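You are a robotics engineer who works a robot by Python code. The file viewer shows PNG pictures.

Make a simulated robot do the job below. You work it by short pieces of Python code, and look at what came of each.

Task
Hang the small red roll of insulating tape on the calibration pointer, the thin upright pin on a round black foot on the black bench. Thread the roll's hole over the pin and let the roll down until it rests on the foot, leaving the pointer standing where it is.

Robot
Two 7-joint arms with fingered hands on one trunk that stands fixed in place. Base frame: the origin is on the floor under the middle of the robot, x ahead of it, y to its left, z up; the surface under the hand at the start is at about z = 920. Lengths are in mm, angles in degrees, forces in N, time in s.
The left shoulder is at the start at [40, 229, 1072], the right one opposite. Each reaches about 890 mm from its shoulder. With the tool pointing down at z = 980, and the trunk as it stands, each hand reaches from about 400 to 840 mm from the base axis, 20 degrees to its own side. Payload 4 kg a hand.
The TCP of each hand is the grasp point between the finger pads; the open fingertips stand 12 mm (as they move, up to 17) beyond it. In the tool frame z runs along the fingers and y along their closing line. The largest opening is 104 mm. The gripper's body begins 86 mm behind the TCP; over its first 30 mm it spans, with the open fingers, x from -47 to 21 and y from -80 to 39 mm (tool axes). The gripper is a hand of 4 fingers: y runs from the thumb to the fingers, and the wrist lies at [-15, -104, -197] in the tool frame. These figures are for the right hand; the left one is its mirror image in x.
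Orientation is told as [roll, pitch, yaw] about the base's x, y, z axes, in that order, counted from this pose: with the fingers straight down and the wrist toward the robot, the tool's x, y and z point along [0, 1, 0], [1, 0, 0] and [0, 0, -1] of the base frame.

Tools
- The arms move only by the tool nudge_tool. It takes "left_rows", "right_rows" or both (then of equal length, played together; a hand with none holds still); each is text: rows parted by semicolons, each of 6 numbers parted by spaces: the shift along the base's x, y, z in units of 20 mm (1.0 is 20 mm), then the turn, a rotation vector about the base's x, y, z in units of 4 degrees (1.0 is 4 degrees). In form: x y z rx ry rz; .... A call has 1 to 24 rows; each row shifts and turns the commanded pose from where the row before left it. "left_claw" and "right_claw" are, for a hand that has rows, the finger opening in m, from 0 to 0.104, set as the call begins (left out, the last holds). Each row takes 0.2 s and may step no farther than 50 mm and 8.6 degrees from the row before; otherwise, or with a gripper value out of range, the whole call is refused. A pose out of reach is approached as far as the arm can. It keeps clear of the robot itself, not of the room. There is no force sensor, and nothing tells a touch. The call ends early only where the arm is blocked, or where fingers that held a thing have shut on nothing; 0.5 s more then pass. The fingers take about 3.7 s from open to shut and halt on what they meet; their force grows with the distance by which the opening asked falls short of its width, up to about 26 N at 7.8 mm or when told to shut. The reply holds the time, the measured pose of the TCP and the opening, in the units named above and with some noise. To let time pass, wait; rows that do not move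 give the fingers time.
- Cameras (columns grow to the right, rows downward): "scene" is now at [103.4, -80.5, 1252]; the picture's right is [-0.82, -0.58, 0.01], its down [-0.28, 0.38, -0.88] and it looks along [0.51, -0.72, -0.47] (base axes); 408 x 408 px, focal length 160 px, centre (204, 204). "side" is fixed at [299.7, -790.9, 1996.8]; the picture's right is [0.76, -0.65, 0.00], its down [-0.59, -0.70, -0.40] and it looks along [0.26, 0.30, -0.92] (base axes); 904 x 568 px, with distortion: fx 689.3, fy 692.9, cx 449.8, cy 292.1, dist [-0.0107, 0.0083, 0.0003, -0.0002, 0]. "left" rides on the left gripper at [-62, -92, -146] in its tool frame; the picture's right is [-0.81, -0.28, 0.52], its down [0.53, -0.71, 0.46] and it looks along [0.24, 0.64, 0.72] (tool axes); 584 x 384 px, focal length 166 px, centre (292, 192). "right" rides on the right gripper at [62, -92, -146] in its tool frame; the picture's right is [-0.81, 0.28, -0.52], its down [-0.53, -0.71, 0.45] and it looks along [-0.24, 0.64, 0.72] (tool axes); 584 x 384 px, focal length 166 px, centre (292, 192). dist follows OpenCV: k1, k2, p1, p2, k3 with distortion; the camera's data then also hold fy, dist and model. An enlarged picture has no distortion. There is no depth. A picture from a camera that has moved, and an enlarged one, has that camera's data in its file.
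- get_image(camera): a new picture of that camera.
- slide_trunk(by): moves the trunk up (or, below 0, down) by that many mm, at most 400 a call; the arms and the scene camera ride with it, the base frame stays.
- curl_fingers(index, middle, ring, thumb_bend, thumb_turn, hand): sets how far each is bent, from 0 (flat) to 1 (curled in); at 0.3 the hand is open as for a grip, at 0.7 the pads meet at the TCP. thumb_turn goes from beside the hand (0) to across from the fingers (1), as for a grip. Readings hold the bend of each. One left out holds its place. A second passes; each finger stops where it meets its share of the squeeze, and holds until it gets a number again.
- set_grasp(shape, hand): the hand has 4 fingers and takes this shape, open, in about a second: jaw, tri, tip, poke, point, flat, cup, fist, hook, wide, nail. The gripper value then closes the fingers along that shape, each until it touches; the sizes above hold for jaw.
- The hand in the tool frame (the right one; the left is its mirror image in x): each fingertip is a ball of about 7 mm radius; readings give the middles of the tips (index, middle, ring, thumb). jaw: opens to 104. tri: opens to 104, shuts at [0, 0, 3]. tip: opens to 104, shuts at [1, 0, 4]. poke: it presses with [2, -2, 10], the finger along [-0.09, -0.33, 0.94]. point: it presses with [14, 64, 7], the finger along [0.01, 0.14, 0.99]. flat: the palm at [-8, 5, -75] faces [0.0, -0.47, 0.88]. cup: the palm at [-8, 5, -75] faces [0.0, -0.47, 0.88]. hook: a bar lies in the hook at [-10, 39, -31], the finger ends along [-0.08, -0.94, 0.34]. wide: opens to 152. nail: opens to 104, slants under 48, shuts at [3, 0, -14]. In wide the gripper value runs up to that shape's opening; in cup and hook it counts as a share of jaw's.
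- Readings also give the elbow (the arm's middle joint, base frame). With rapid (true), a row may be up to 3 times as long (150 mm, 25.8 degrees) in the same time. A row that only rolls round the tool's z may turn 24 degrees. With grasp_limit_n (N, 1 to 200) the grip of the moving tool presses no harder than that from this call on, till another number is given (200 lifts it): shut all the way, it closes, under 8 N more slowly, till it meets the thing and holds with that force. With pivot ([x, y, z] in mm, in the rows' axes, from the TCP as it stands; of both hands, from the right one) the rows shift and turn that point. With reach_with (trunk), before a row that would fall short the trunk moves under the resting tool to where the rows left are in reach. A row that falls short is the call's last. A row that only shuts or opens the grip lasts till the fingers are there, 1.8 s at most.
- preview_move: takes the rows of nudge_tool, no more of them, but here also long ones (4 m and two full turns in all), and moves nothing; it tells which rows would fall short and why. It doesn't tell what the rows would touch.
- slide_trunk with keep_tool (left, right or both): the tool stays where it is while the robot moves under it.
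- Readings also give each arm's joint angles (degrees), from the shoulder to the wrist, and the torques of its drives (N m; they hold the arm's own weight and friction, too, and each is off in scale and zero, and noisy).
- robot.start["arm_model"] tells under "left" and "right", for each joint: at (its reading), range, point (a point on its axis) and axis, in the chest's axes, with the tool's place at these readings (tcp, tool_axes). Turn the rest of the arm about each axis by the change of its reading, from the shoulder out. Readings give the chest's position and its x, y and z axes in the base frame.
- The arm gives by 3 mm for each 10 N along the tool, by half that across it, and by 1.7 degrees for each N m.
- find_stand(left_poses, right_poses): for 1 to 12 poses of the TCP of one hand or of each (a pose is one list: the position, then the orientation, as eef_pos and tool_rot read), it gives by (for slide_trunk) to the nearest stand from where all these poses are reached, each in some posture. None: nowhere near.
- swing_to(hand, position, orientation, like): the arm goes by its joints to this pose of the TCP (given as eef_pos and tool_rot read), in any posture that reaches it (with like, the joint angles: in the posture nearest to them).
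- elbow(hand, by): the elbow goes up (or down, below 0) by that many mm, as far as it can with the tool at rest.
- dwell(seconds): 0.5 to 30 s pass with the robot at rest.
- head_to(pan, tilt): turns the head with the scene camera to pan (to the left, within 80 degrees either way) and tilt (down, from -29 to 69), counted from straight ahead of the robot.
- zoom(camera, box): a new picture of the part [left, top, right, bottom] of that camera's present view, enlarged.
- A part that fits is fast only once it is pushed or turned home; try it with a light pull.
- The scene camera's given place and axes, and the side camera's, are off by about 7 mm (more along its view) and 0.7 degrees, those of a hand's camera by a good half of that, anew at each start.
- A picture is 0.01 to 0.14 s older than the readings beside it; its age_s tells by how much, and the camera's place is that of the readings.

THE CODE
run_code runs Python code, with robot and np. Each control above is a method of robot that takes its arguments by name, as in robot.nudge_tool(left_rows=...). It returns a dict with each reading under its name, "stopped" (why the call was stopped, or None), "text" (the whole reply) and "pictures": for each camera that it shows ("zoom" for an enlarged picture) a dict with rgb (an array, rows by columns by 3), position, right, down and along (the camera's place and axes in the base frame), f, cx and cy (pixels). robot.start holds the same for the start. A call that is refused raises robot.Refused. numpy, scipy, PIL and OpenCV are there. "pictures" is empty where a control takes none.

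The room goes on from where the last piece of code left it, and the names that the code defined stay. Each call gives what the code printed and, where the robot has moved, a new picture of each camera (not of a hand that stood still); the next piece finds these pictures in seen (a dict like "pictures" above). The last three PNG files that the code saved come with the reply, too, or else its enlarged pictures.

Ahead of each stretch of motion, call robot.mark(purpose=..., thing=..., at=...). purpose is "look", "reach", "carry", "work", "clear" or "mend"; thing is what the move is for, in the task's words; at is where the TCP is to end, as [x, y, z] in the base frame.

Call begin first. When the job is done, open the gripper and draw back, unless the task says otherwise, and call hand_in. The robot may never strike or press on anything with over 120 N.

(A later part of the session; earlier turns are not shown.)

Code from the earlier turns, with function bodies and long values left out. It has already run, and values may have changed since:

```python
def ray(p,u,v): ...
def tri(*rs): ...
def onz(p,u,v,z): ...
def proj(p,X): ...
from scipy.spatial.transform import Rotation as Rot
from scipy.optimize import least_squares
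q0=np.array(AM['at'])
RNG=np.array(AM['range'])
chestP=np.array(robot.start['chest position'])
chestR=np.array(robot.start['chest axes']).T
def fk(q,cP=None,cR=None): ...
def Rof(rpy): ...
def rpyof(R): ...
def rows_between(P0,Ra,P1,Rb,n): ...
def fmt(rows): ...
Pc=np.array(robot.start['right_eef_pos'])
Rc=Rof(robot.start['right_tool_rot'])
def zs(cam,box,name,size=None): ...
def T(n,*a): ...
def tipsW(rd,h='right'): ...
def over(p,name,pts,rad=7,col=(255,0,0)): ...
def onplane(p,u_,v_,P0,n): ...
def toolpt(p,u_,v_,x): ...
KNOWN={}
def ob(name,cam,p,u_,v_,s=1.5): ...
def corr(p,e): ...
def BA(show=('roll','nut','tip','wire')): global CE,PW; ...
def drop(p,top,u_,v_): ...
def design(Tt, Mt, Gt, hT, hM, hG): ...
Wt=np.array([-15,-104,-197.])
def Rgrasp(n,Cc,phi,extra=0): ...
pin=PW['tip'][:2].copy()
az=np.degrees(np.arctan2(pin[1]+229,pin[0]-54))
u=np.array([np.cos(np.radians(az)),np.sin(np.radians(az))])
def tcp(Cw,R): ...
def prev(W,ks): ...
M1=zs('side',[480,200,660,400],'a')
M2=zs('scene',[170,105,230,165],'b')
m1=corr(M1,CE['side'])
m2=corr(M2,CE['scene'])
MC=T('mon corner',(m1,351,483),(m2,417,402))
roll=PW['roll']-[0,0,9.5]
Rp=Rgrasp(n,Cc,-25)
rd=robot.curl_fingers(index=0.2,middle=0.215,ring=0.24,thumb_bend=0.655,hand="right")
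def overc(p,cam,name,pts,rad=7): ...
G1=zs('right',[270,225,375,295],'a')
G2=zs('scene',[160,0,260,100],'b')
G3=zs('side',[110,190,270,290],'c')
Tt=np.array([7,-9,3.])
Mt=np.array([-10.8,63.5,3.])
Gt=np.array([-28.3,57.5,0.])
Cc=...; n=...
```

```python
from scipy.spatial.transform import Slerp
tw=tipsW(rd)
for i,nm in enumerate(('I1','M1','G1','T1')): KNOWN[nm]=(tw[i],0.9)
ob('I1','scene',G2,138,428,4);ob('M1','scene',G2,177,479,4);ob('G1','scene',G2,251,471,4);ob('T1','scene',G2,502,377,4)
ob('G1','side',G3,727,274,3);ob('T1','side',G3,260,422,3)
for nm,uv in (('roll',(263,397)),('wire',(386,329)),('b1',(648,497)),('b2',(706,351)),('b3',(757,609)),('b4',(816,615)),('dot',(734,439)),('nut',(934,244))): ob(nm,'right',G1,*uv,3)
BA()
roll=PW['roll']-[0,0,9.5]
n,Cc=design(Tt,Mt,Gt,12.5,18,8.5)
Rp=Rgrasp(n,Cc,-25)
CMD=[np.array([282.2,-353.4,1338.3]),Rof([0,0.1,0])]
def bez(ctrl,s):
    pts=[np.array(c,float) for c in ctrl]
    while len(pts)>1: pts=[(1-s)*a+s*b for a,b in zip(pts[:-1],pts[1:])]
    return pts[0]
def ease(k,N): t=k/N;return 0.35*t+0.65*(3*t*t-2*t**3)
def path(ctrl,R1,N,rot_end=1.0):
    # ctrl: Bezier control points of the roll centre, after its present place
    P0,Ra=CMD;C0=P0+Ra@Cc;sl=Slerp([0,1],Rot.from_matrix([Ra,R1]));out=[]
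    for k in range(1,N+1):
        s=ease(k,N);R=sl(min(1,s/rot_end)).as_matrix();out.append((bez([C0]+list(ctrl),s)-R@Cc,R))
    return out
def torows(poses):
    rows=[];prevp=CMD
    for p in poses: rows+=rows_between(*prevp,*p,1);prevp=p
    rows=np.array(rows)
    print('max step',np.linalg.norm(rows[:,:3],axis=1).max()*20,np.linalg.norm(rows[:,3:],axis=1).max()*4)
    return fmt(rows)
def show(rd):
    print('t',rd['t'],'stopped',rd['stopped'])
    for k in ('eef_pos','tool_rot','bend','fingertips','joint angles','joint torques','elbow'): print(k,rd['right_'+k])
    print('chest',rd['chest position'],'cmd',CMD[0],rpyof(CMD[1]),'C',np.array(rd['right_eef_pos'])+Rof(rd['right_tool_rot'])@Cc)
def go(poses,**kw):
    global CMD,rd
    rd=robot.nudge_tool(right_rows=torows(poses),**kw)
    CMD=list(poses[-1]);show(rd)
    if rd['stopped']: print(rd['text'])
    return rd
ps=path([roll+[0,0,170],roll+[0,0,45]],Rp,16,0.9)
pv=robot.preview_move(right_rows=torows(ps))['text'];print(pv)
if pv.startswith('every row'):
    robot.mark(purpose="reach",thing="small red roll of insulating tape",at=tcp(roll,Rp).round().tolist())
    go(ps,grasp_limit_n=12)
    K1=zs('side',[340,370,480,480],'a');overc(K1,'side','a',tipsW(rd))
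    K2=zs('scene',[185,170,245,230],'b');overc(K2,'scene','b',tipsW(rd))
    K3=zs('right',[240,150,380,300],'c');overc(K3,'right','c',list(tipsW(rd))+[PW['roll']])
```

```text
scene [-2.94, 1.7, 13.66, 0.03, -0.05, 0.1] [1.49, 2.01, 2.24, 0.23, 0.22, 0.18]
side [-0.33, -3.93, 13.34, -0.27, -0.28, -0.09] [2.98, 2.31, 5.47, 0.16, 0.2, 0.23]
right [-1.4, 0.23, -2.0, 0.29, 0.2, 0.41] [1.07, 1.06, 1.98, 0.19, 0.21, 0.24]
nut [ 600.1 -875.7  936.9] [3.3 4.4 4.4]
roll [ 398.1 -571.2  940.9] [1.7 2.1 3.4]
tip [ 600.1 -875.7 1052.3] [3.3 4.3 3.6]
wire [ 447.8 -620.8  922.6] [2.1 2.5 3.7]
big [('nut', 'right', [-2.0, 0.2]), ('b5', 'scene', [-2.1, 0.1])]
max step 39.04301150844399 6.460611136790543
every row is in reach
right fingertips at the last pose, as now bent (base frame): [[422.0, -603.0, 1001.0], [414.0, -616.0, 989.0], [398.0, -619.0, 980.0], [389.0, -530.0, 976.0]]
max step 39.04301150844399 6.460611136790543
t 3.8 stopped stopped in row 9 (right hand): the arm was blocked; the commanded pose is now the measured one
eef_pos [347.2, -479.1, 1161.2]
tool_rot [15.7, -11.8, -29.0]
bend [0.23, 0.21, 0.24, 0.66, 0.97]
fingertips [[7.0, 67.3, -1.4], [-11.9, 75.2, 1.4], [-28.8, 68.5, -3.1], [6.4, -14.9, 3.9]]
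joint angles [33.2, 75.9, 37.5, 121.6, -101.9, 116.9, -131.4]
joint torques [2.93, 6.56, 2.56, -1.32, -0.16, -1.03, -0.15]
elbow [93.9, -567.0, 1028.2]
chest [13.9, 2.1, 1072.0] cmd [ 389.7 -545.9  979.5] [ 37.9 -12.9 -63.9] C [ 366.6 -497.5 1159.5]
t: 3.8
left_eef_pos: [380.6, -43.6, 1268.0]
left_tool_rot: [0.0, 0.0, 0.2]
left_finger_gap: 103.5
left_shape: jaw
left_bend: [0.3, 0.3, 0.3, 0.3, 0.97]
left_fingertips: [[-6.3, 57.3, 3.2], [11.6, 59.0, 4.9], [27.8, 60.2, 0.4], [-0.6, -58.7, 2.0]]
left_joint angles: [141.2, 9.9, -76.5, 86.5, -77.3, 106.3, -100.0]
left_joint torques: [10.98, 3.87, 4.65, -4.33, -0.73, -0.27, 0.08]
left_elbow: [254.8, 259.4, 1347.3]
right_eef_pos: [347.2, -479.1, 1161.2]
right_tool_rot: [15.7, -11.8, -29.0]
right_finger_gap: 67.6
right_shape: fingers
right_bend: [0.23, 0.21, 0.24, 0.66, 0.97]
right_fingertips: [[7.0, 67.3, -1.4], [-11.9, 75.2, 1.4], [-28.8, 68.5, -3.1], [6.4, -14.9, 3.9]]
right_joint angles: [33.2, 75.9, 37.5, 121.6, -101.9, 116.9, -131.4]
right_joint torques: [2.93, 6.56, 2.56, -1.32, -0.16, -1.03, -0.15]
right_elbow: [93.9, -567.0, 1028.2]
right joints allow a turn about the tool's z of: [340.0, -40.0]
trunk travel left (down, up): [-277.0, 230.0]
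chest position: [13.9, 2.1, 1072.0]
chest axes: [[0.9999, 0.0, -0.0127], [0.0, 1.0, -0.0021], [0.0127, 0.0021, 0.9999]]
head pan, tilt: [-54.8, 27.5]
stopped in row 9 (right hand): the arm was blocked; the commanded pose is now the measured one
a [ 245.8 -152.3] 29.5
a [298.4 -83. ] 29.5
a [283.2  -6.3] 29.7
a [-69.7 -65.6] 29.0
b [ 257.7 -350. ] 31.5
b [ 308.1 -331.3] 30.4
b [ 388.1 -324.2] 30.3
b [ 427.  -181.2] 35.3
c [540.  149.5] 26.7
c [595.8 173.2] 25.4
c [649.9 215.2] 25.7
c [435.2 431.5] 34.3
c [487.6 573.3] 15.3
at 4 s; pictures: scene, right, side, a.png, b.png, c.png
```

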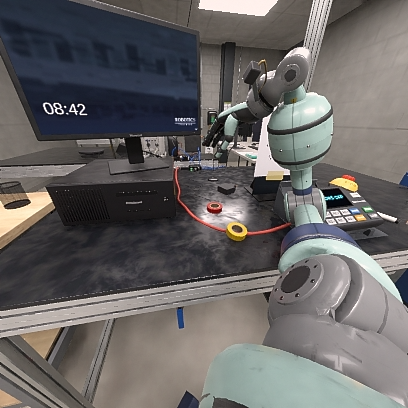

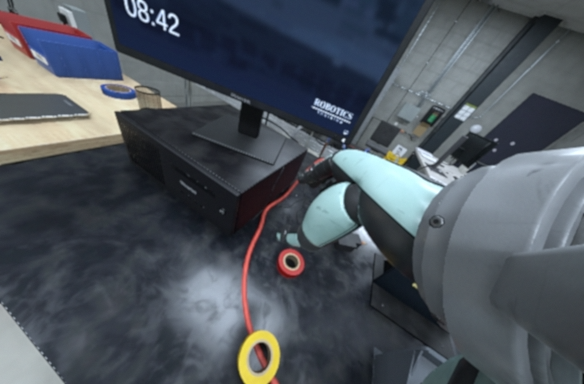

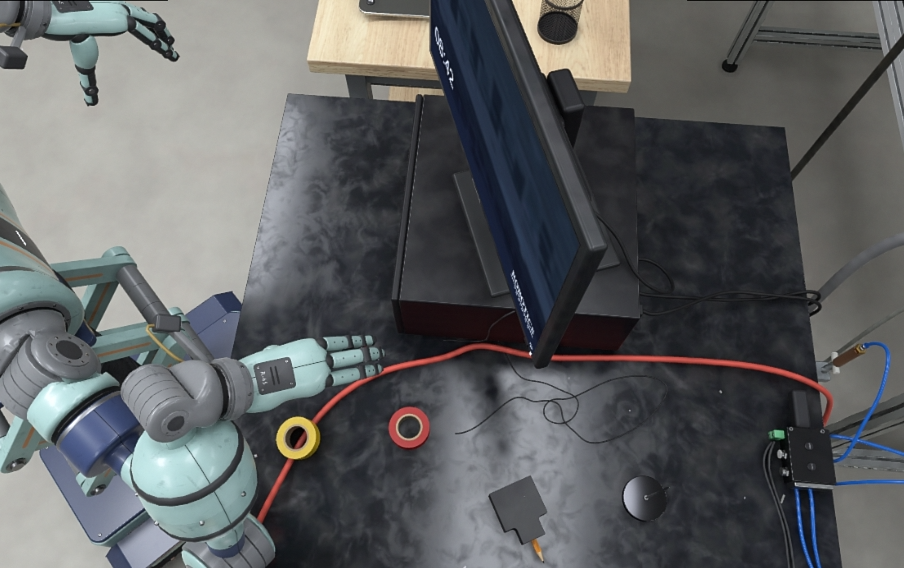

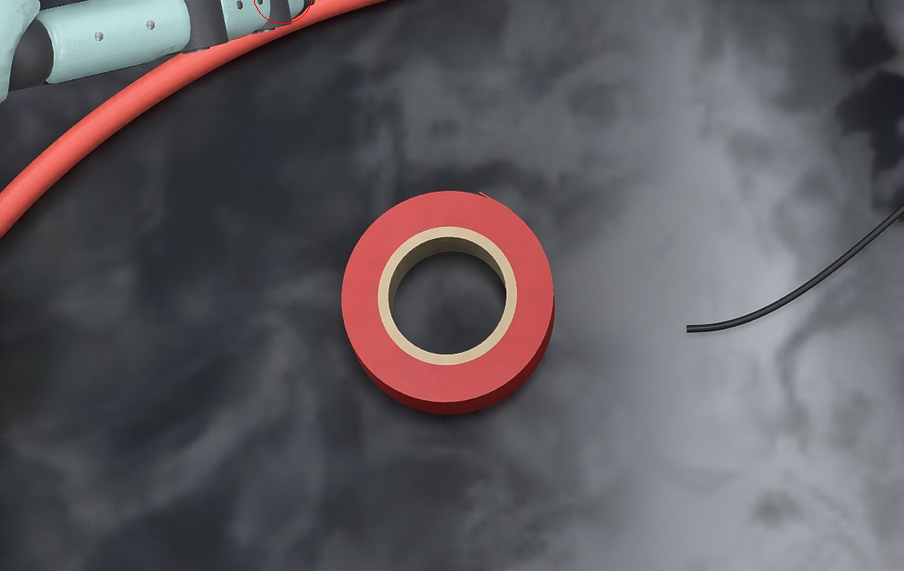

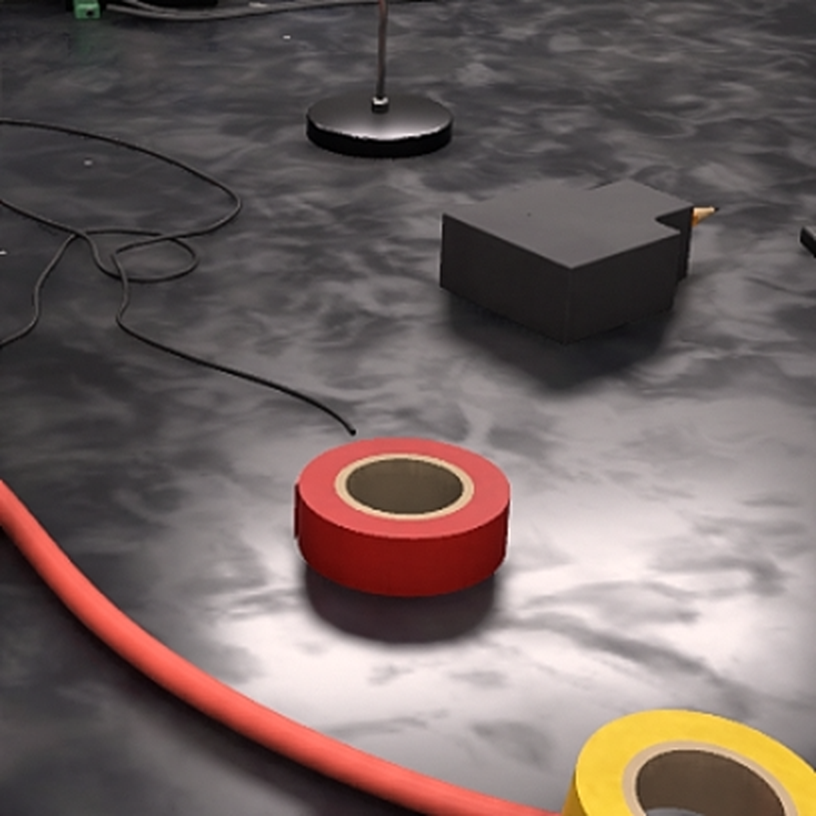

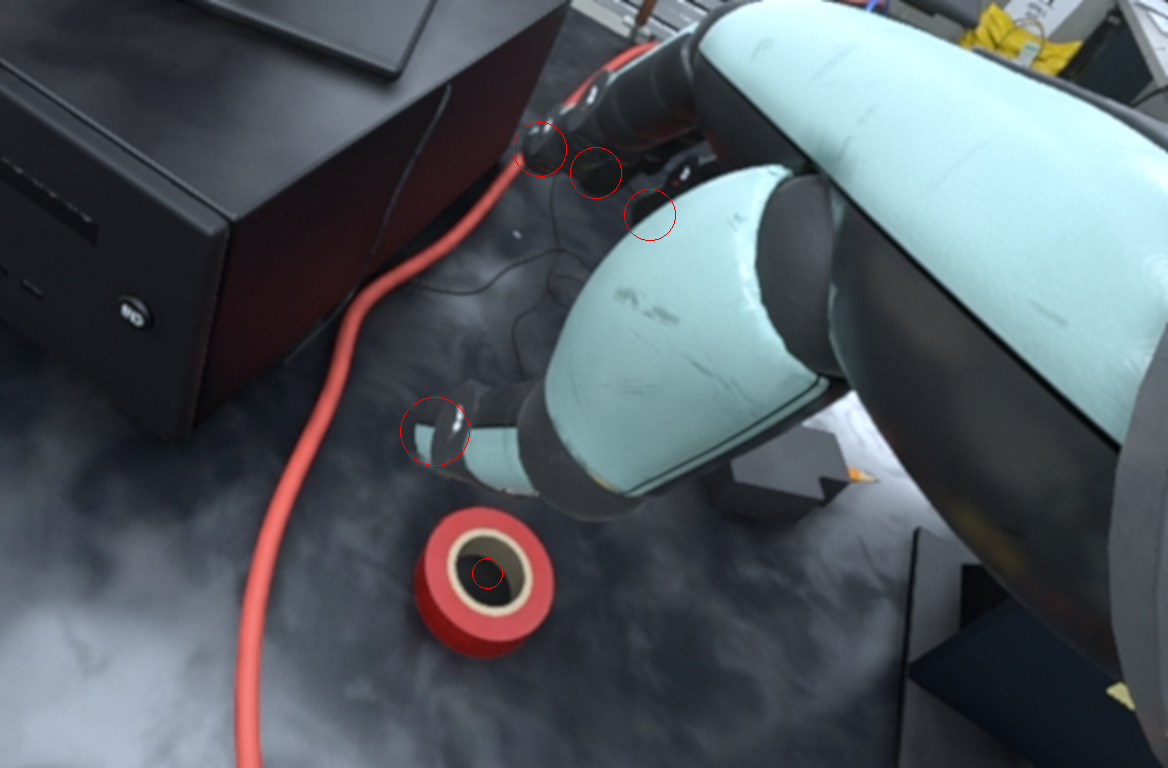

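```python
rdB=rd
CMD=[np.array(rd['right_eef_pos']),Rof(rd['right_tool_rot'])]
N1=zs('scene',[268,140,408,280],'a')
N2=zs('scene',[315,170,385,240],'b')
N3=zs('side',[100,440,330,568],'c')
# model with the trunk's bend put right
Rb_=Rot.from_rotvec([0,0.0128,0]).as_matrix();cP=Rb_@chestP;cR=Rb_@chestR
def FK(q,dz=0): return fk(q,cP+[0,0,dz],cR)
qB=np.array(rd['right_joint angles']);p,R,pts=FK(qB);print(p,rpyof(R),pts[3],pts[5]);print(FK(q0)[0],FK(q0)[2][[1,3]])
def jac(q,dz=0):
    p,R,_=FK(q,dz);J=np.zeros((6,7))
    for i in range(7):
        d=q.copy();d[i]+=0.01;p2,R2,_=FK(d,dz)
        J[:3,i]=(p2-p)/1000/np.radians(.01);J[3:,i]=Rot.from_matrix(R2@R.T).as_rotvec()/np.radians(.01)
    return p,R,J
def ikstep(q,P,Rt,dz=0,it=12):
    q=q.copy()
    for _ in range(it):
        p,R,J=jac(q,dz);e=np.r_[(P-p)/1000,Rot.from_matrix(Rt@R.T).as_rotvec()]
        if np.linalg.norm(e)<2e-4: break
        free=np.ones(7,bool)
        for k in range(3):
            Jf=J*free;dq=np.degrees(Jf.T@np.linalg.solve(Jf@Jf.T+1e-4*np.eye(6),e))
            bad=((q<=RNG[:,0]+1e-6)&(dq<0))|((q>=RNG[:,1]-1e-6)&(dq>0))
            if not bad.any(): break
            free&=~bad
        dq*=min(1,5/np.abs(dq).max());q=np.clip(q+dq,RNG[:,0],RNG[:,1])
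    return q,np.linalg.norm(FK(q,dz)[0]-P)
q=q0.copy()
for i,(P,Rt) in enumerate(ps):
    q,e=ikstep(q,P,Rt);print(i+1,P,rpyof(Rt),q,'elbow',FK(q)[2][3],round(e,1))
```

```text
[ 346.9 -482.5 1158.7] [ 16.  -11.7 -29.1] [ 109.2 -567.4 1027.5] [ 191.2 -474.4 1319.1]
[ 282.1 -353.2 1336.8] [[  53.3 -228.7 1070.1]
 [   4.5 -485.8 1296.2]]
1 [ 287.6 -364.7 1324.5] [ 0.9 -0.9 -1.9] [  19.9  125.9   39.8   95.1  -54.5  101.4 -151. ] elbow [   4.  -496.4 1283.4] 0.0
2 [ 295.3 -380.6 1304.8] [ 2.2 -2.4 -4.6] [  22.2  121.7   37.5   99.   -58.3  100.1 -148.2] elbow [   3.9 -511.9 1262.3] 0.0
3 [ 304.6 -399.6 1280.4] [ 4.  -4.1 -8.1] [  25.3  116.4   34.5  103.5  -63.5   99.2 -144.5] elbow [   6.4 -529.7 1233.8] 0.0
4 [ 315.1 -420.4 1252.6] [  6.3  -6.  -12.3] [  29.3  109.6   31.   108.1  -70.1   99.6 -140.2] elbow [  14.1 -548.1 1196.9] 0.0
5 [ 326.1 -441.8 1222.5] [  8.9  -7.9 -17.1] [  34.6  100.6   27.5  112.7  -78.7  102.5 -135.8] elbow [  32.7 -564.7 1149.5] 0.0
6 [ 337.1 -462.7 1191.4] [ 12.   -9.7 -22.5] [  40.    87.9   26.7  116.9  -90.   110.4 -132.4] elbow [  73.7 -573.5 1088.3] 0.0
7 [ 347.6 -482.  1160.2] [ 15.4 -11.2 -28.2] [  30.    77.8   39.2  120.8 -100.2  115.  -131.6] elbow [ 100.4 -569.5 1034.6] 0.0
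8 [ 357.4 -499.  1129.8] [ 19.1 -12.5 -34.2] [  20.6   71.    47.8  124.2 -108.   114.5 -131. ] elbow [ 103.6 -561.7  991.4] 0.0
9 [ 366.1 -513.4 1101.1] [ 22.9 -13.3 -40.2] [  17.6   63.6   50.4  127.3 -116.2  114.3 -130.9] elbow [ 110.3 -547.8  949.3] 0.0
10 [ 373.4 -524.8 1074.6] [ 26.7 -13.8 -46.2] [  14.5   57.2   52.3  129.9 -123.6  112.7 -130.4] elbow [ 111.  -531.5  913.1] 0.0
11 [ 379.5 -533.4 1050.8] [ 30.4 -13.9 -52. ] [  11.7   51.6   53.4  132.2 -130.1  110.2 -129.3] elbow [ 108.3 -514.   882.5] 0.0
12 [ 384.2 -539.2 1030. ] [ 33.7 -13.6 -57.3] [   9.4   46.7   53.6  134.1 -135.8  107.6 -127.6] elbow [ 104.1 -496.5  857.1] 0.0
13 [ 387.6 -542.8 1012.4] [ 36.7 -13.1 -62. ] [   7.6   42.5   53.4  135.8 -140.9  105.  -125.6] elbow [  99.8 -479.6  836.6] 0.0
14 [ 389.2 -544.8  997.9] [ 37.9 -12.9 -63.9] [   6.1   39.6   53.3  136.5 -143.5  102.9 -125.5] elbow [  94.8 -467.2  823. ] 0.0
15 [ 389.6 -545.7  986.9] [ 37.9 -12.9 -63.9] [   4.8   37.8   53.6  136.6 -144.3  101.2 -126.6] elbow [  89.7 -459.1  814.7] 0.0
16 [ 389.7 -545.9  979.5] [ 37.9 -12.9 -63.9] [   4.    36.6   53.7  136.7 -144.9  100.1 -127.2] elbow [  86.2 -453.6  809.4] 0.0
at 4 s; pictures: a.png, b.png, c.png
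```

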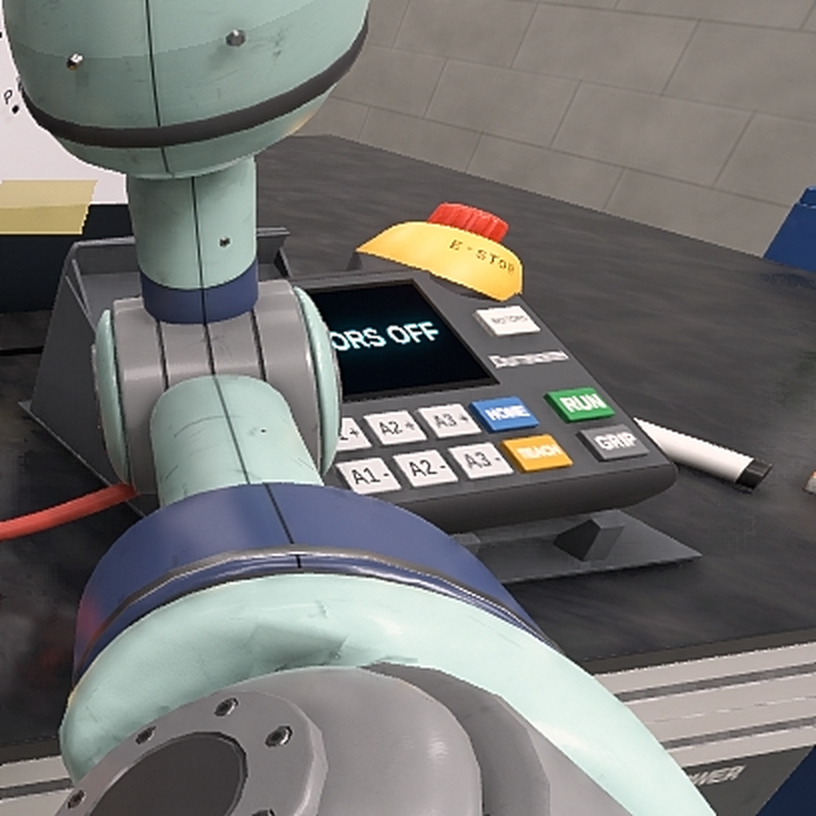

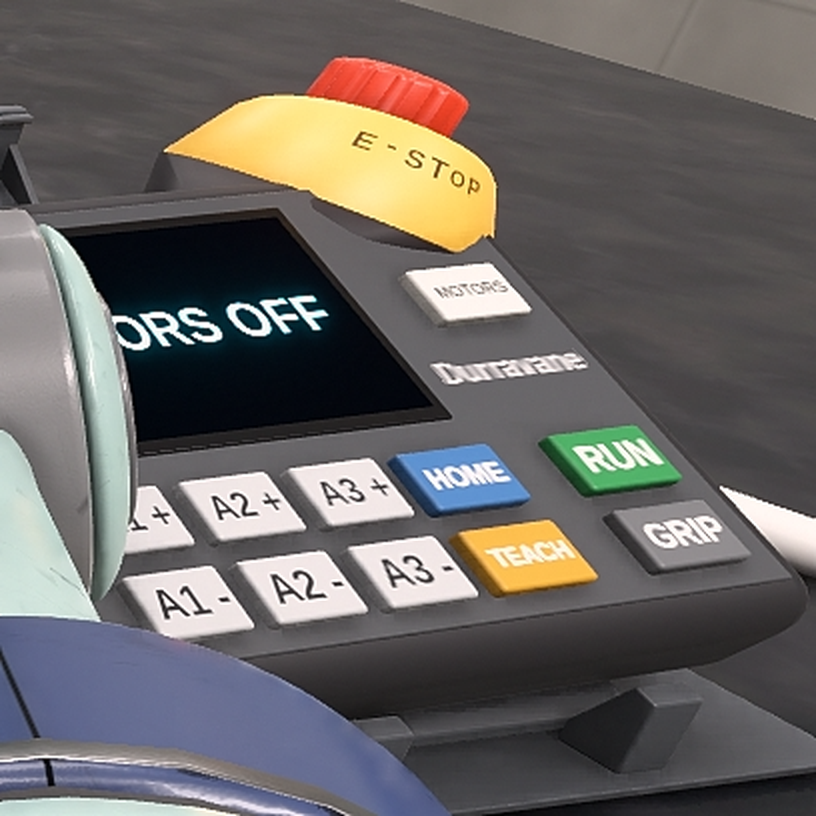

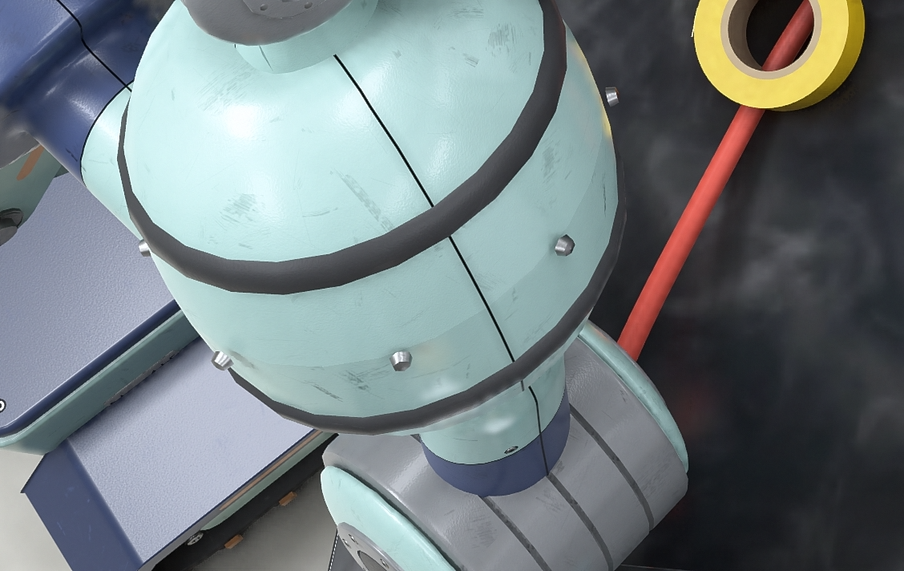

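```python
from scipy.spatial import cKDTree
def quad(a,b,c,st=6):
    a,b,c=[np.array(v,float) for v in (a,b,c)]
    s=np.linspace(0,1,int(np.linalg.norm(b-a)/st)+2);t=np.linspace(0,1,int(np.linalg.norm(c-a)/st)+2)
    return (a+s[:,None,None]*(b-a)+t[None,:,None]*(c-a)).reshape(-1,3)
wdir=np.array([-0.72,-0.69,0])
ENV={'pendant':np.r_[quad([200,-685,1062],[70,-550,975],np.array([200,-685,1062])+wdir*260),quad([200,-685,1062],[207,-709,925],np.array([200,-685,1062])+wdir*260)],
 'pc':np.r_[quad([485,-439,1066],[745,-690,1066],[700,-215,1066]),quad([485,-439,1066],[745,-690,1066],[485,-439,922]),quad([485,-439,1066],[700,-215,1066],[485,-439,922])],
 'mon':np.r_[quad([535.7,-665,1188],[745,-205,1188],[545,-669,1510],4),quad([549,-673,1188],[758,-213,1188],[559,-677,1510],4)],
 'paper':np.r_[quad([320,-770,1028],[326,-777,1302],[165,-920,1028]),quad([320,-770,1028],[320,-770,925],[165,-920,1028])],
 'yellow':quad([226,-510,960],[294,-510,960],[226,-442,960]),
 'block':quad([426,-724,952],[490,-744,952],[400,-815,952]),
 'table':quad([629,83,922],[-300,-850,922],[1150,-440,922],10)}
TR={k:cKDTree(v) for k,v in ENV.items()}
camc=np.array([62,-92,-146.])-14*np.array([-0.24,0.64,0.72])
def body(q,dz=0):
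    p,R,pts=FK(q,dz);S,E,W=pts[1],pts[3],pts[5];o=[]
    for t,r in ((.15,58),(.3,58),(.42,55),(.6,35),(.8,35)): o.append(('ua',S+(E-S)*t,r))
    o.append(('elbow',E,55))
    for t,r in ((.2,33),(.42,58),(.55,62),(.66,56),(.85,36)): o.append(('fa',E+(W-E)*t,r))
    o.append(('wrist',W,38))
    for nm,v,r in (('flange',[-15,-65,-148],35),('palm',[-12,-30,-112],36),('palm',[-10,5,-95],37),('cam',camc,28)): o.append((nm,p+R@np.array(v,float),r))
    return o
def clear(q,dz=0):
    o=body(q,dz);X=np.array([k[1] for k in o]);r=np.array([k[2] for k in o]);res={}
    for k,t in TR.items():
        d=t.query(X)[0]-r;i=d.argmin();res[k]=(round(d[i]),o[i][0])
    return res
def sim(q,poses,dz=0,verbose=False):
    worst={};me=0
    for i,(P,Rt) in enumerate(poses):
        q,e=ikstep(q,P,Rt,dz);me=max(me,e);c=clear(q,dz)
        for k,v in c.items():
            if k not in worst or v[0]<worst[k][0]: worst[k]=v
        if verbose: print(i+1,q,FK(q,dz)[2][3],round(e,1),{k:v for k,v in c.items() if v[0]<45})
    return q,round(me,1),{k:v for k,v in worst.items() if v[0]<45}
def selfmotion(q,zs_,dz=0):
    P,Rt,_=FK(q,dz);out={};prevn=None
    for _ in range(400):
        _,_,J=jac(q,dz);nv=np.linalg.svd(J)[2][-1]
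        if prevn is None:
            if FK(q+nv*0.1,dz)[2][3][2]<FK(q,dz)[2][3][2]: nv=-nv
        elif nv@prevn<0: nv=-nv
        prevn=nv;z0=FK(q,dz)[2][3][2];q,_=ikstep(q+nv*1.5,P,Rt,dz);z=FK(q,dz)[2][3][2]
        for t in zs_:
            if t not in out and z>=t: out[t]=q.copy()
        if z<z0+0.01: out['max']=q.copy();break
    return out
SM=selfmotion(qB,[1060,1100,1150,1200,1250,1300,1350,1400])
for k,q in SM.items(): print(k,q,FK(q)[2][3])
```

```text
1060 [ -39.4   82.1  100.1  121.6  -94.   102.  -129.2] [  38.1 -574.1 1060.2]
max [ -66.    80.5  123.6  121.6  -91.8   97.4 -129. ] [  17.5 -572.7 1073. ]
at 4 s; pictures: none, as the robot has not moved
```

```python
pin=PW['tip'][:2].copy()
def ikfull(q,P,Rt,dz=0):
    def f(x):
        p,R,_=FK(x,dz);return np.r_[p-P,Rot.from_matrix(R@Rt.T).as_rotvec()*300,(x-q)*1e-3]
    s=least_squares(f,np.clip(q,RNG[:,0]+.1,RNG[:,1]-.1),bounds=(RNG[:,0],RNG[:,1]),max_nfev=40);return s.x,np.linalg.norm(s.fun[:6])
rng=np.random.default_rng(0);sols=[]
Ppre=tcp(roll+[0,0,60],Rp)
for k in range(90):
    q,e=ikfull(rng.uniform(RNG[:,0],RNG[:,1]),Ppre,Rp)
    if e<0.5 and FK(q)[2][3][2]>1080: sols.append(q)
sols.sort(key=lambda q:(q[1]>90,q[5]>0,FK(q)[2][3][0]))
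for q in sols: print(q,FK(q)[2][3])
```

```text
[146.2   2.7 112.9 136.3 -48.6 -61.4 -91.7] [ 257.3 -272.8 1345.9]
[140.3   0.4 109.8 136.3 -48.8 -66.6 -86.7] [ 284.3 -259.5 1325.6]
[118.9  -4.9  97.6 136.3 -45.8 -84.1 -70.2] [ 360.  -229.2 1230. ]
[103.3  -5.7  88.1 136.3 -40.8 -95.6 -58. ] [ 390.7 -224.7 1146. ]
[170.   15.3 122.9 136.3 139.4  40.9  62.2] [ 130.3 -344.2 1386.9]
[159.7   9.2 119.1 136.3 134.1  49.6  75.1] [ 187.7 -310.2 1378.2]
[148.    3.4 113.8 136.3 131.5  59.9  86.7] [ 248.7 -277.1 1351.4]
[139.5   0.  109.4 136.3 131.3  67.3  94. ] [ 288.  -257.7 1322.4]
[123.7  -4.2 100.4 136.3 133.1  80.3 106.3] [ 346.6 -233.4 1253.4]
[117.7  -5.1  96.9 136.3 134.5  85.  110.8] [ 363.1 -228.2 1223.9]
[ 73.7 123.3 -70.9 136.3  45.7 -48.9 110.3] [-101.6 -532.5 1128. ]
[ 73.  123.5 -70.5 136.3  45.5 -48.6 110.7] [-101.6 -532.  1130.4]
[ 80.3 122.2 -74.6 136.3  46.7 -51.8 106.7] [-101.3 -535.9 1106.9]
[ 81.  122.1 -75.  136.3  46.9 -52.1 106.3] [-101.2 -536.2 1104.6]
[ 69.4 124.2 -68.7 136.3  44.7 -47.  112.9] [-101.1 -529.7 1142.2]
[ 82.3 121.9 -75.7 136.3  47.  -52.7 105.7] [-100.9 -536.7 1100.7]
[ 85.6 121.5 -77.6 136.3  47.4 -54.1 104.1] [-100.1 -538.  1090.4]
[ 49.4 130.2 -59.5 136.3  37.  -37.5 129.2] [ -88.  -509.  1215.3]
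[ 46.  131.5 -58.2 136.3  34.8 -35.8 132.9] [ -83.6 -504.  1228.5]
[ 40.3 134.  -56.4 136.3  30.2 -33.2 140.3] [ -74.3 -494.3 1251.1]
[ 36.  136.  -55.2 136.4  25.9 -31.3 146.8] [ -65.6 -485.9 1268.3]
[ 27.  140.9 -53.5 136.4  13.9 -28.3 163.7] [ -41.9 -465.1 1303.9]
[  78.4  122.5  -73.6  136.3 -133.5   51.   -72.3] [-101.6 -535.  1112.8]
[  79.2  122.4  -74.   136.3 -133.4   51.3  -72.7] [-101.5 -535.3 1110.4]
[  82.3  121.9  -75.8  136.3 -133.    52.7  -74.3] [-101.  -536.7 1100.5]
[  82.6  121.9  -75.9  136.3 -133.    52.8  -74.5] [-100.9 -536.8 1099.7]
[  65.7  125.1  -66.8  136.3 -136.2   45.2  -64.6] [-100.1 -526.8 1155.2]
[  64.3  125.4  -66.1  136.3 -136.6   44.6  -63.7] [ -99.6 -525.6 1160.1]
[  61.   126.3  -64.5  136.3 -137.7   43.   -61.3] [ -98.  -522.6 1171.8]
[  51.3  129.5  -60.3  136.3 -142.    38.3  -52.8] [ -90.2 -511.5 1207.9]
[  49.   130.3  -59.4  136.3 -143.3   37.2  -50.4] [ -87.6 -508.4 1216.7]
[  47.9  130.8  -58.9  136.3 -144.    36.7  -49.2] [ -86.2 -506.7 1221.2]
[  41.3  133.5  -56.7  136.3 -148.9   33.6  -41.1] [ -76.1 -496.  1247.3]
[  28.4  140.1  -53.7  136.3 -164.    28.6  -19.2] [ -46.1 -468.6 1298.5]
at 4 s; pictures: none, as the robot has not moved
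```

```python
def chain(segs,start):
    global CMD
    keep=CMD;CMD=list(start);out=[]
    for s in segs:
        p=path(*s);out+=p;CMD=list(p[-1])
    CMD=keep;return out
az=np.degrees(np.arctan2(pin[1]+229,pin[0]-54));u=np.array([np.cos(np.radians(az)),np.sin(np.radians(az))]);u3=np.r_[u,0];l3=np.array([-u[1],u[0],0])
top=np.r_[pin,1077];bot=np.r_[pin,941]
dz=50
for php in (-25,-40):
  Rp=Rgrasp(n,Cc,php);Ppre=tcp(roll+[0,0,60],Rp)
  Rq=Rgrasp(n,Cc,az+10,3);Rb=Rgrasp(n,Cc,az+10,1)
  for j1 in (65,85,105):
    def f(x):
        p,R,_=FK(x,dz);return np.r_[p-Ppre,Rot.from_matrix(R@Rp.T).as_rotvec()*300,x[0]-j1]
    q1=least_squares(f,np.array([j1,120,-75,135,-133,50,-72.])).x
    print('phi',php,q1,FK(q1,dz)[2][3])
    ps2=chain([([roll],Rp,3),([roll+[0,0,110],top-u3*130-l3*25+[0,0,5],top],Rq,18),([bot],Rb,6)],(Ppre,Rp))
    q2,me,w=sim(q1,ps2[:21],dz);print('   top',q2,FK(q2,dz)[2][3],me,w)
    q3,me,w=sim(q2,ps2[21:],dz);print('   bot',q3,FK(q3,dz)[2][3],me,w)
```

```text
phi -25 [  65.   123.1  -76.4  136.9 -151.1   43.3  -54.6] [ -90.5 -533.6 1197.4]
   top [  83.5   69.5  -55.5   39.  -127.5   41.9 -121.9] [ 198.6 -542.6 1119. ] 0.1 {'mon': (25, 'cam'), 'yellow': (19, 'palm'), 'table': (44, 'palm')}
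   bot [  66.5   68.7  -57.8   36.8 -122.5   28.3 -114.4] [ 196.1 -540.3 1073.6] 0.0 {'mon': (27, 'cam'), 'block': (39, 'palm')}
phi -25 [  85.   121.6  -87.9  136.9 -145.1   49.5  -68.1] [-100.2 -538.2 1136.6]
   top [  90.4   70.7  -69.9   39.  -121.6   39.5 -119.4] [ 194.2 -544.4 1129.8] 0.1 {'mon': (25, 'cam'), 'yellow': (19, 'palm'), 'table': (44, 'palm')}
   bot [  73.6   69.8  -73.2   36.8 -116.7   25.7 -111.1] [ 195.6 -542.1 1085.5] 0.0 {'mon': (27, 'cam'), 'block': (39, 'palm')}
phi -25 [ 105.   122.3  -99.6  136.9 -141.5   56.3  -79.5] [ -99.1 -536.  1076.1]
   top [ 103.1   71.3  -94.2   39.  -112.1   35.5 -116. ] [ 189.9 -545.3 1147.7] 0.1 {'pendant': (33, 'fa'), 'mon': (25, 'cam'), 'yellow': (19, 'palm'), 'table': (44, 'palm')}
   bot [  85.9   70.2  -98.1   36.8 -107.5   21.4 -106.8] [ 197.8 -542.5 1103.6] 0.0 {'mon': (27, 'cam'), 'block': (39, 'palm')}
phi -40 [  65.   114.5  -72.7  140.6 -151.9   68.9  -44.5] [ -47.6 -554.2 1178.9]
   top [  96.7   71.2  -82.1   39.1 -116.9   37.5 -117.5] [ 191.6 -545.2 1138.7] 0.2 {'mon': (23, 'cam'), 'yellow': (14, 'palm'), 'table': (44, 'palm')}
   bot [  79.8   70.2  -85.8   36.8 -112.1   23.5 -108.8] [ 196.3 -542.6 1094.8] 0.0 {'mon': (27, 'cam'), 'block': (39, 'palm')}
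phi -40 [  85.   113.1  -87.2  140.6 -151.4   73.1  -52.6] [ -52.9 -557.6 1132.3]
   top [  97.    71.2  -82.7   39.1 -116.6   37.4 -117.4] [ 191.5 -545.2 1139.2] 0.2 {'mon': (23, 'cam'), 'yellow': (14, 'palm'), 'table': (44, 'palm')}
   bot [  80.1   70.2  -86.5   36.8 -111.8   23.4 -108.7] [ 196.3 -542.6 1095.3] 0.0 {'mon': (27, 'cam'), 'block': (39, 'palm')}
phi -40 [ 105.   113.7 -101.8  140.6 -151.6   77.2  -60.3] [ -52.8 -556.2 1086.7]
   top [ 103.4   71.3  -94.7   39.1 -111.9   35.4 -115.9] [ 189.8 -545.3 1148.1] 0.1 {'mon': (23, 'cam'), 'yellow': (14, 'palm'), 'table': (44, 'palm')}
   bot [  86.2   70.2  -98.6   36.8 -107.3   21.3 -106.7] [ 197.8 -542.5 1104. ] 0.0 {'mon': (27, 'cam'), 'block': (39, 'palm')}
at 4 s; pictures: none, as the robot has not moved
```

```python
Rp=Rgrasp(n,Cc,-25);hpre=70;Ppre=tcp(roll+[0,0,hpre],Rp)
for j1 in (70,85):
    def f(x):
        p,R,_=FK(x,dz);return np.r_[p-Ppre,Rot.from_matrix(R@Rp.T).as_rotvec()*300,x[0]-j1]
    q1=least_squares(f,np.array([j1,120,-75,135,-133,50,-72.])).x;print(q1)
    Pa=FK(qB,dz)[0]
    for s in np.linspace(0,1,11):
        q=qB+(q1-qB)*s;p,R,pts=FK(q,dz);d=(Ppre-Pa)/np.linalg.norm(Ppre-Pa)
        tp=p+np.array(rd['right_fingertips'])@R.T
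        print(round(s,1),p,'off',np.linalg.norm(np.cross(p-Pa,d)).round(),'elbow',pts[3],{k:v for k,v in clear(q,dz).items() if v[0]<80},{k:round(t.query(tp)[0].min()) for k,t in TR.items() if t.query(tp)[0].min()<120})
```

```text
[  70.   122.9  -77.2  137.  -146.4   45.2  -60.2]
0.0 [ 346.9 -482.5 1208.7] off 0.0 elbow [ 109.2 -567.4 1077.5] {'pendant': (23, 'elbow')} {}
0.1 [ 380.  -473.2 1215.3] off 35.0 elbow [ 100.9 -570.8 1101.5] {'pendant': (45, 'elbow')} {}
0.2 [ 408.3 -468.9 1214.6] off 63.0 elbow [  89.2 -572.7 1123.2] {'pendant': (67, 'elbow')} {}
0.3 [ 431.2 -470.1 1207. ] off 84.0 elbow [  74.3 -573.2 1142.3] {} {'mon': 112}
0.4 [ 447.9 -476.6 1193. ] off 97.0 elbow [  56.4 -572.4 1158.4] {} {'mon': 97}
0.5 [ 457.5 -487.8 1173.1] off 102.0 elbow [  35.7 -570.3 1171.5] {} {'pc': 109, 'mon': 86}
0.6 [ 459.4 -502.2 1147.6] off 98.0 elbow [  12.6 -566.7 1181.1] {} {'pc': 92, 'mon': 81}
0.7 [ 453.1 -518.  1117.2] off 85.0 elbow [ -12.6 -561.5 1187.3] {} {'pc': 82, 'mon': 91}
0.8 [ 438.8 -532.4 1082.5] off 64.0 elbow [ -39.4 -554.5 1189.9] {} {'pc': 89, 'mon': 118}
0.9 [ 417.1 -542.7 1044.4] off 36.0 elbow [ -67.4 -545.4 1188.7] {} {'pc': 110, 'table': 118}
1.0 [ 389.7 -545.9 1004.5] off 0.0 elbow [ -95.9 -534.1 1183.9] {} {'yellow': 106, 'table': 80}
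[  85.   121.7  -85.8  137.  -142.5   50.2  -69.7]
0.0 [ 346.9 -482.5 1208.7] off 0.0 elbow [ 109.2 -567.4 1077.5] {'pendant': (23, 'elbow')} {}
0.1 [ 377.7 -472.1 1216.8] off 33.0 elbow [ 102.2 -570.6 1102. ] {'pendant': (45, 'elbow')} {}
0.2 [ 403.4 -467.6 1217.6] off 59.0 elbow [  90.8 -572.5 1123.5] {'pendant': (67, 'elbow')} {}
0.3 [ 423.6 -469.5 1211.5] off 77.0 elbow [  75.2 -573.2 1141.5] {} {'mon': 119}
0.4 [ 437.9 -477.6 1198.8] off 88.0 elbow [  56.  -572.7 1155.5] {} {'mon': 105}
0.5 [ 445.5 -491.  1179.9] off 91.0 elbow [  33.6 -571.1 1165. ] {} {'mon': 95}
0.6 [ 446.2 -507.6 1155. ] off 86.0 elbow [   8.7 -568.1 1169.7] {} {'pc': 106, 'mon': 89}
0.7 [ 440.  -524.8 1124.2] off 75.0 elbow [ -18.  -563.5 1169.5] {} {'pc': 98, 'mon': 96}
0.8 [ 427.5 -539.2 1088.1] off 56.0 elbow [ -45.7 -557.2 1164. ] {} {'pc': 103, 'mon': 120}
0.9 [ 410.1 -547.4 1047.7] off 31.0 elbow [ -73.6 -548.7 1153.4] {} {'pc': 119}
1.0 [ 389.7 -545.9 1004.5] off 0.0 elbow [-100.8 -537.8 1137.8] {} {'yellow': 106, 'table': 80}
at 4 s; pictures: none, as the robot has not moved
```

```python
robot.mark(purpose="mend",thing="right elbow at the teach pendant",at=(np.array(rd['right_eef_pos'])+[0,0,50]).round().tolist())
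rd=robot.slide_trunk(by=50);show(rd)
def f(x):
    p,R,_=FK(x,dz);return np.r_[p-Ppre,Rot.from_matrix(R@Rp.T).as_rotvec()*300,x[0]-80]
q1=least_squares(f,np.array([80,120,-75,135,-133,50,-72.])).x
if not rd['stopped'] and rd['right_elbow'][2]>1065:
    robot.mark(purpose="reach",thing="small red roll of insulating tape",at=tcp(roll,Rp).round().tolist())
    rd=robot.swing_to(hand="right",position=Ppre.tolist(),orientation=rpyof(Rp).tolist(),like=q1.tolist())
    CMD=[Ppre.copy(),Rp.copy()];show(rd)
    K1=zs('side',[340,360,480,470],'a');overc(K1,'side','a',tipsW(rd))
    K2=zs('scene',[175,170,255,250],'b');overc(K2,'scene','b',list(tipsW(rd))+[PW['roll']])
    K3=zs('right',[240,150,380,300],'c');overc(K3,'right','c',list(tipsW(rd))+[PW['roll']])
```

```text
t 5.0 stopped None
eef_pos [347.3, -482.4, 1208.3]
tool_rot [15.9, -11.4, -28.9]
bend [0.23, 0.21, 0.24, 0.66, 0.97]
fingertips [[7.0, 67.3, -1.4], [-11.9, 75.2, 1.4], [-28.8, 68.5, -3.1], [6.4, -14.9, 3.9]]
joint angles [33.2, 75.9, 37.5, 121.6, -101.7, 117.0, -131.5]
joint torques [6.23, 14.19, 3.33, -0.81, -0.16, -1.03, -0.07]
elbow [95.6, -568.4, 1079.3]
chest [16.1, -0.7, 1122.0] cmd [ 347.2 -479.1 1161.2] [ 15.7 -11.8 -29. ] C [ 366.7 -500.7 1206.4]
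t 9.3 stopped None
eef_pos [389.6, -546.4, 1003.9]
tool_rot [37.7, -12.8, -63.8]
bend [0.19, 0.21, 0.24, 0.66, 0.97]
fingertips [[7.3, 72.7, -4.3], [-11.9, 75.2, 1.4], [-28.8, 68.5, -3.1], [6.4, -14.9, 3.9]]
joint angles [76.5, 122.5, -81.1, 137.1, -144.7, 47.0, -64.6]
joint torques [-0.46, 5.0, 8.05, 0.04, -0.52, -0.43, -0.18]
elbow [-117.3, -534.1, 1162.2]
chest [15.7, -0.6, 1121.9] cmd [ 389.7 -545.9 1004.5] [ 37.9 -12.9 -63.9] C [ 398.  -571.6 1000.8]
a [584.7 321.9] 26.1
a [588.6 382.4] 25.8
a [548.1 435.3] 25.7
a [319.5 208.9] 25.0
b [404.2 229.9] 17.4
b [432.7 260.3] 17.1
b [470.3 286.4] 17.2
b [366.9 386.6] 19.2
b [401.  471.1] 17.4
c [559.5 133.9] 26.3
c [604.5 177.1] 25.2
c [658.3 218.8] 25.5
c [447.9 433.1] 34.0
c [543.3 481.3] 24.9
at 9 s; pictures: scene, right, left, side, a.png, b.png, c.png
```

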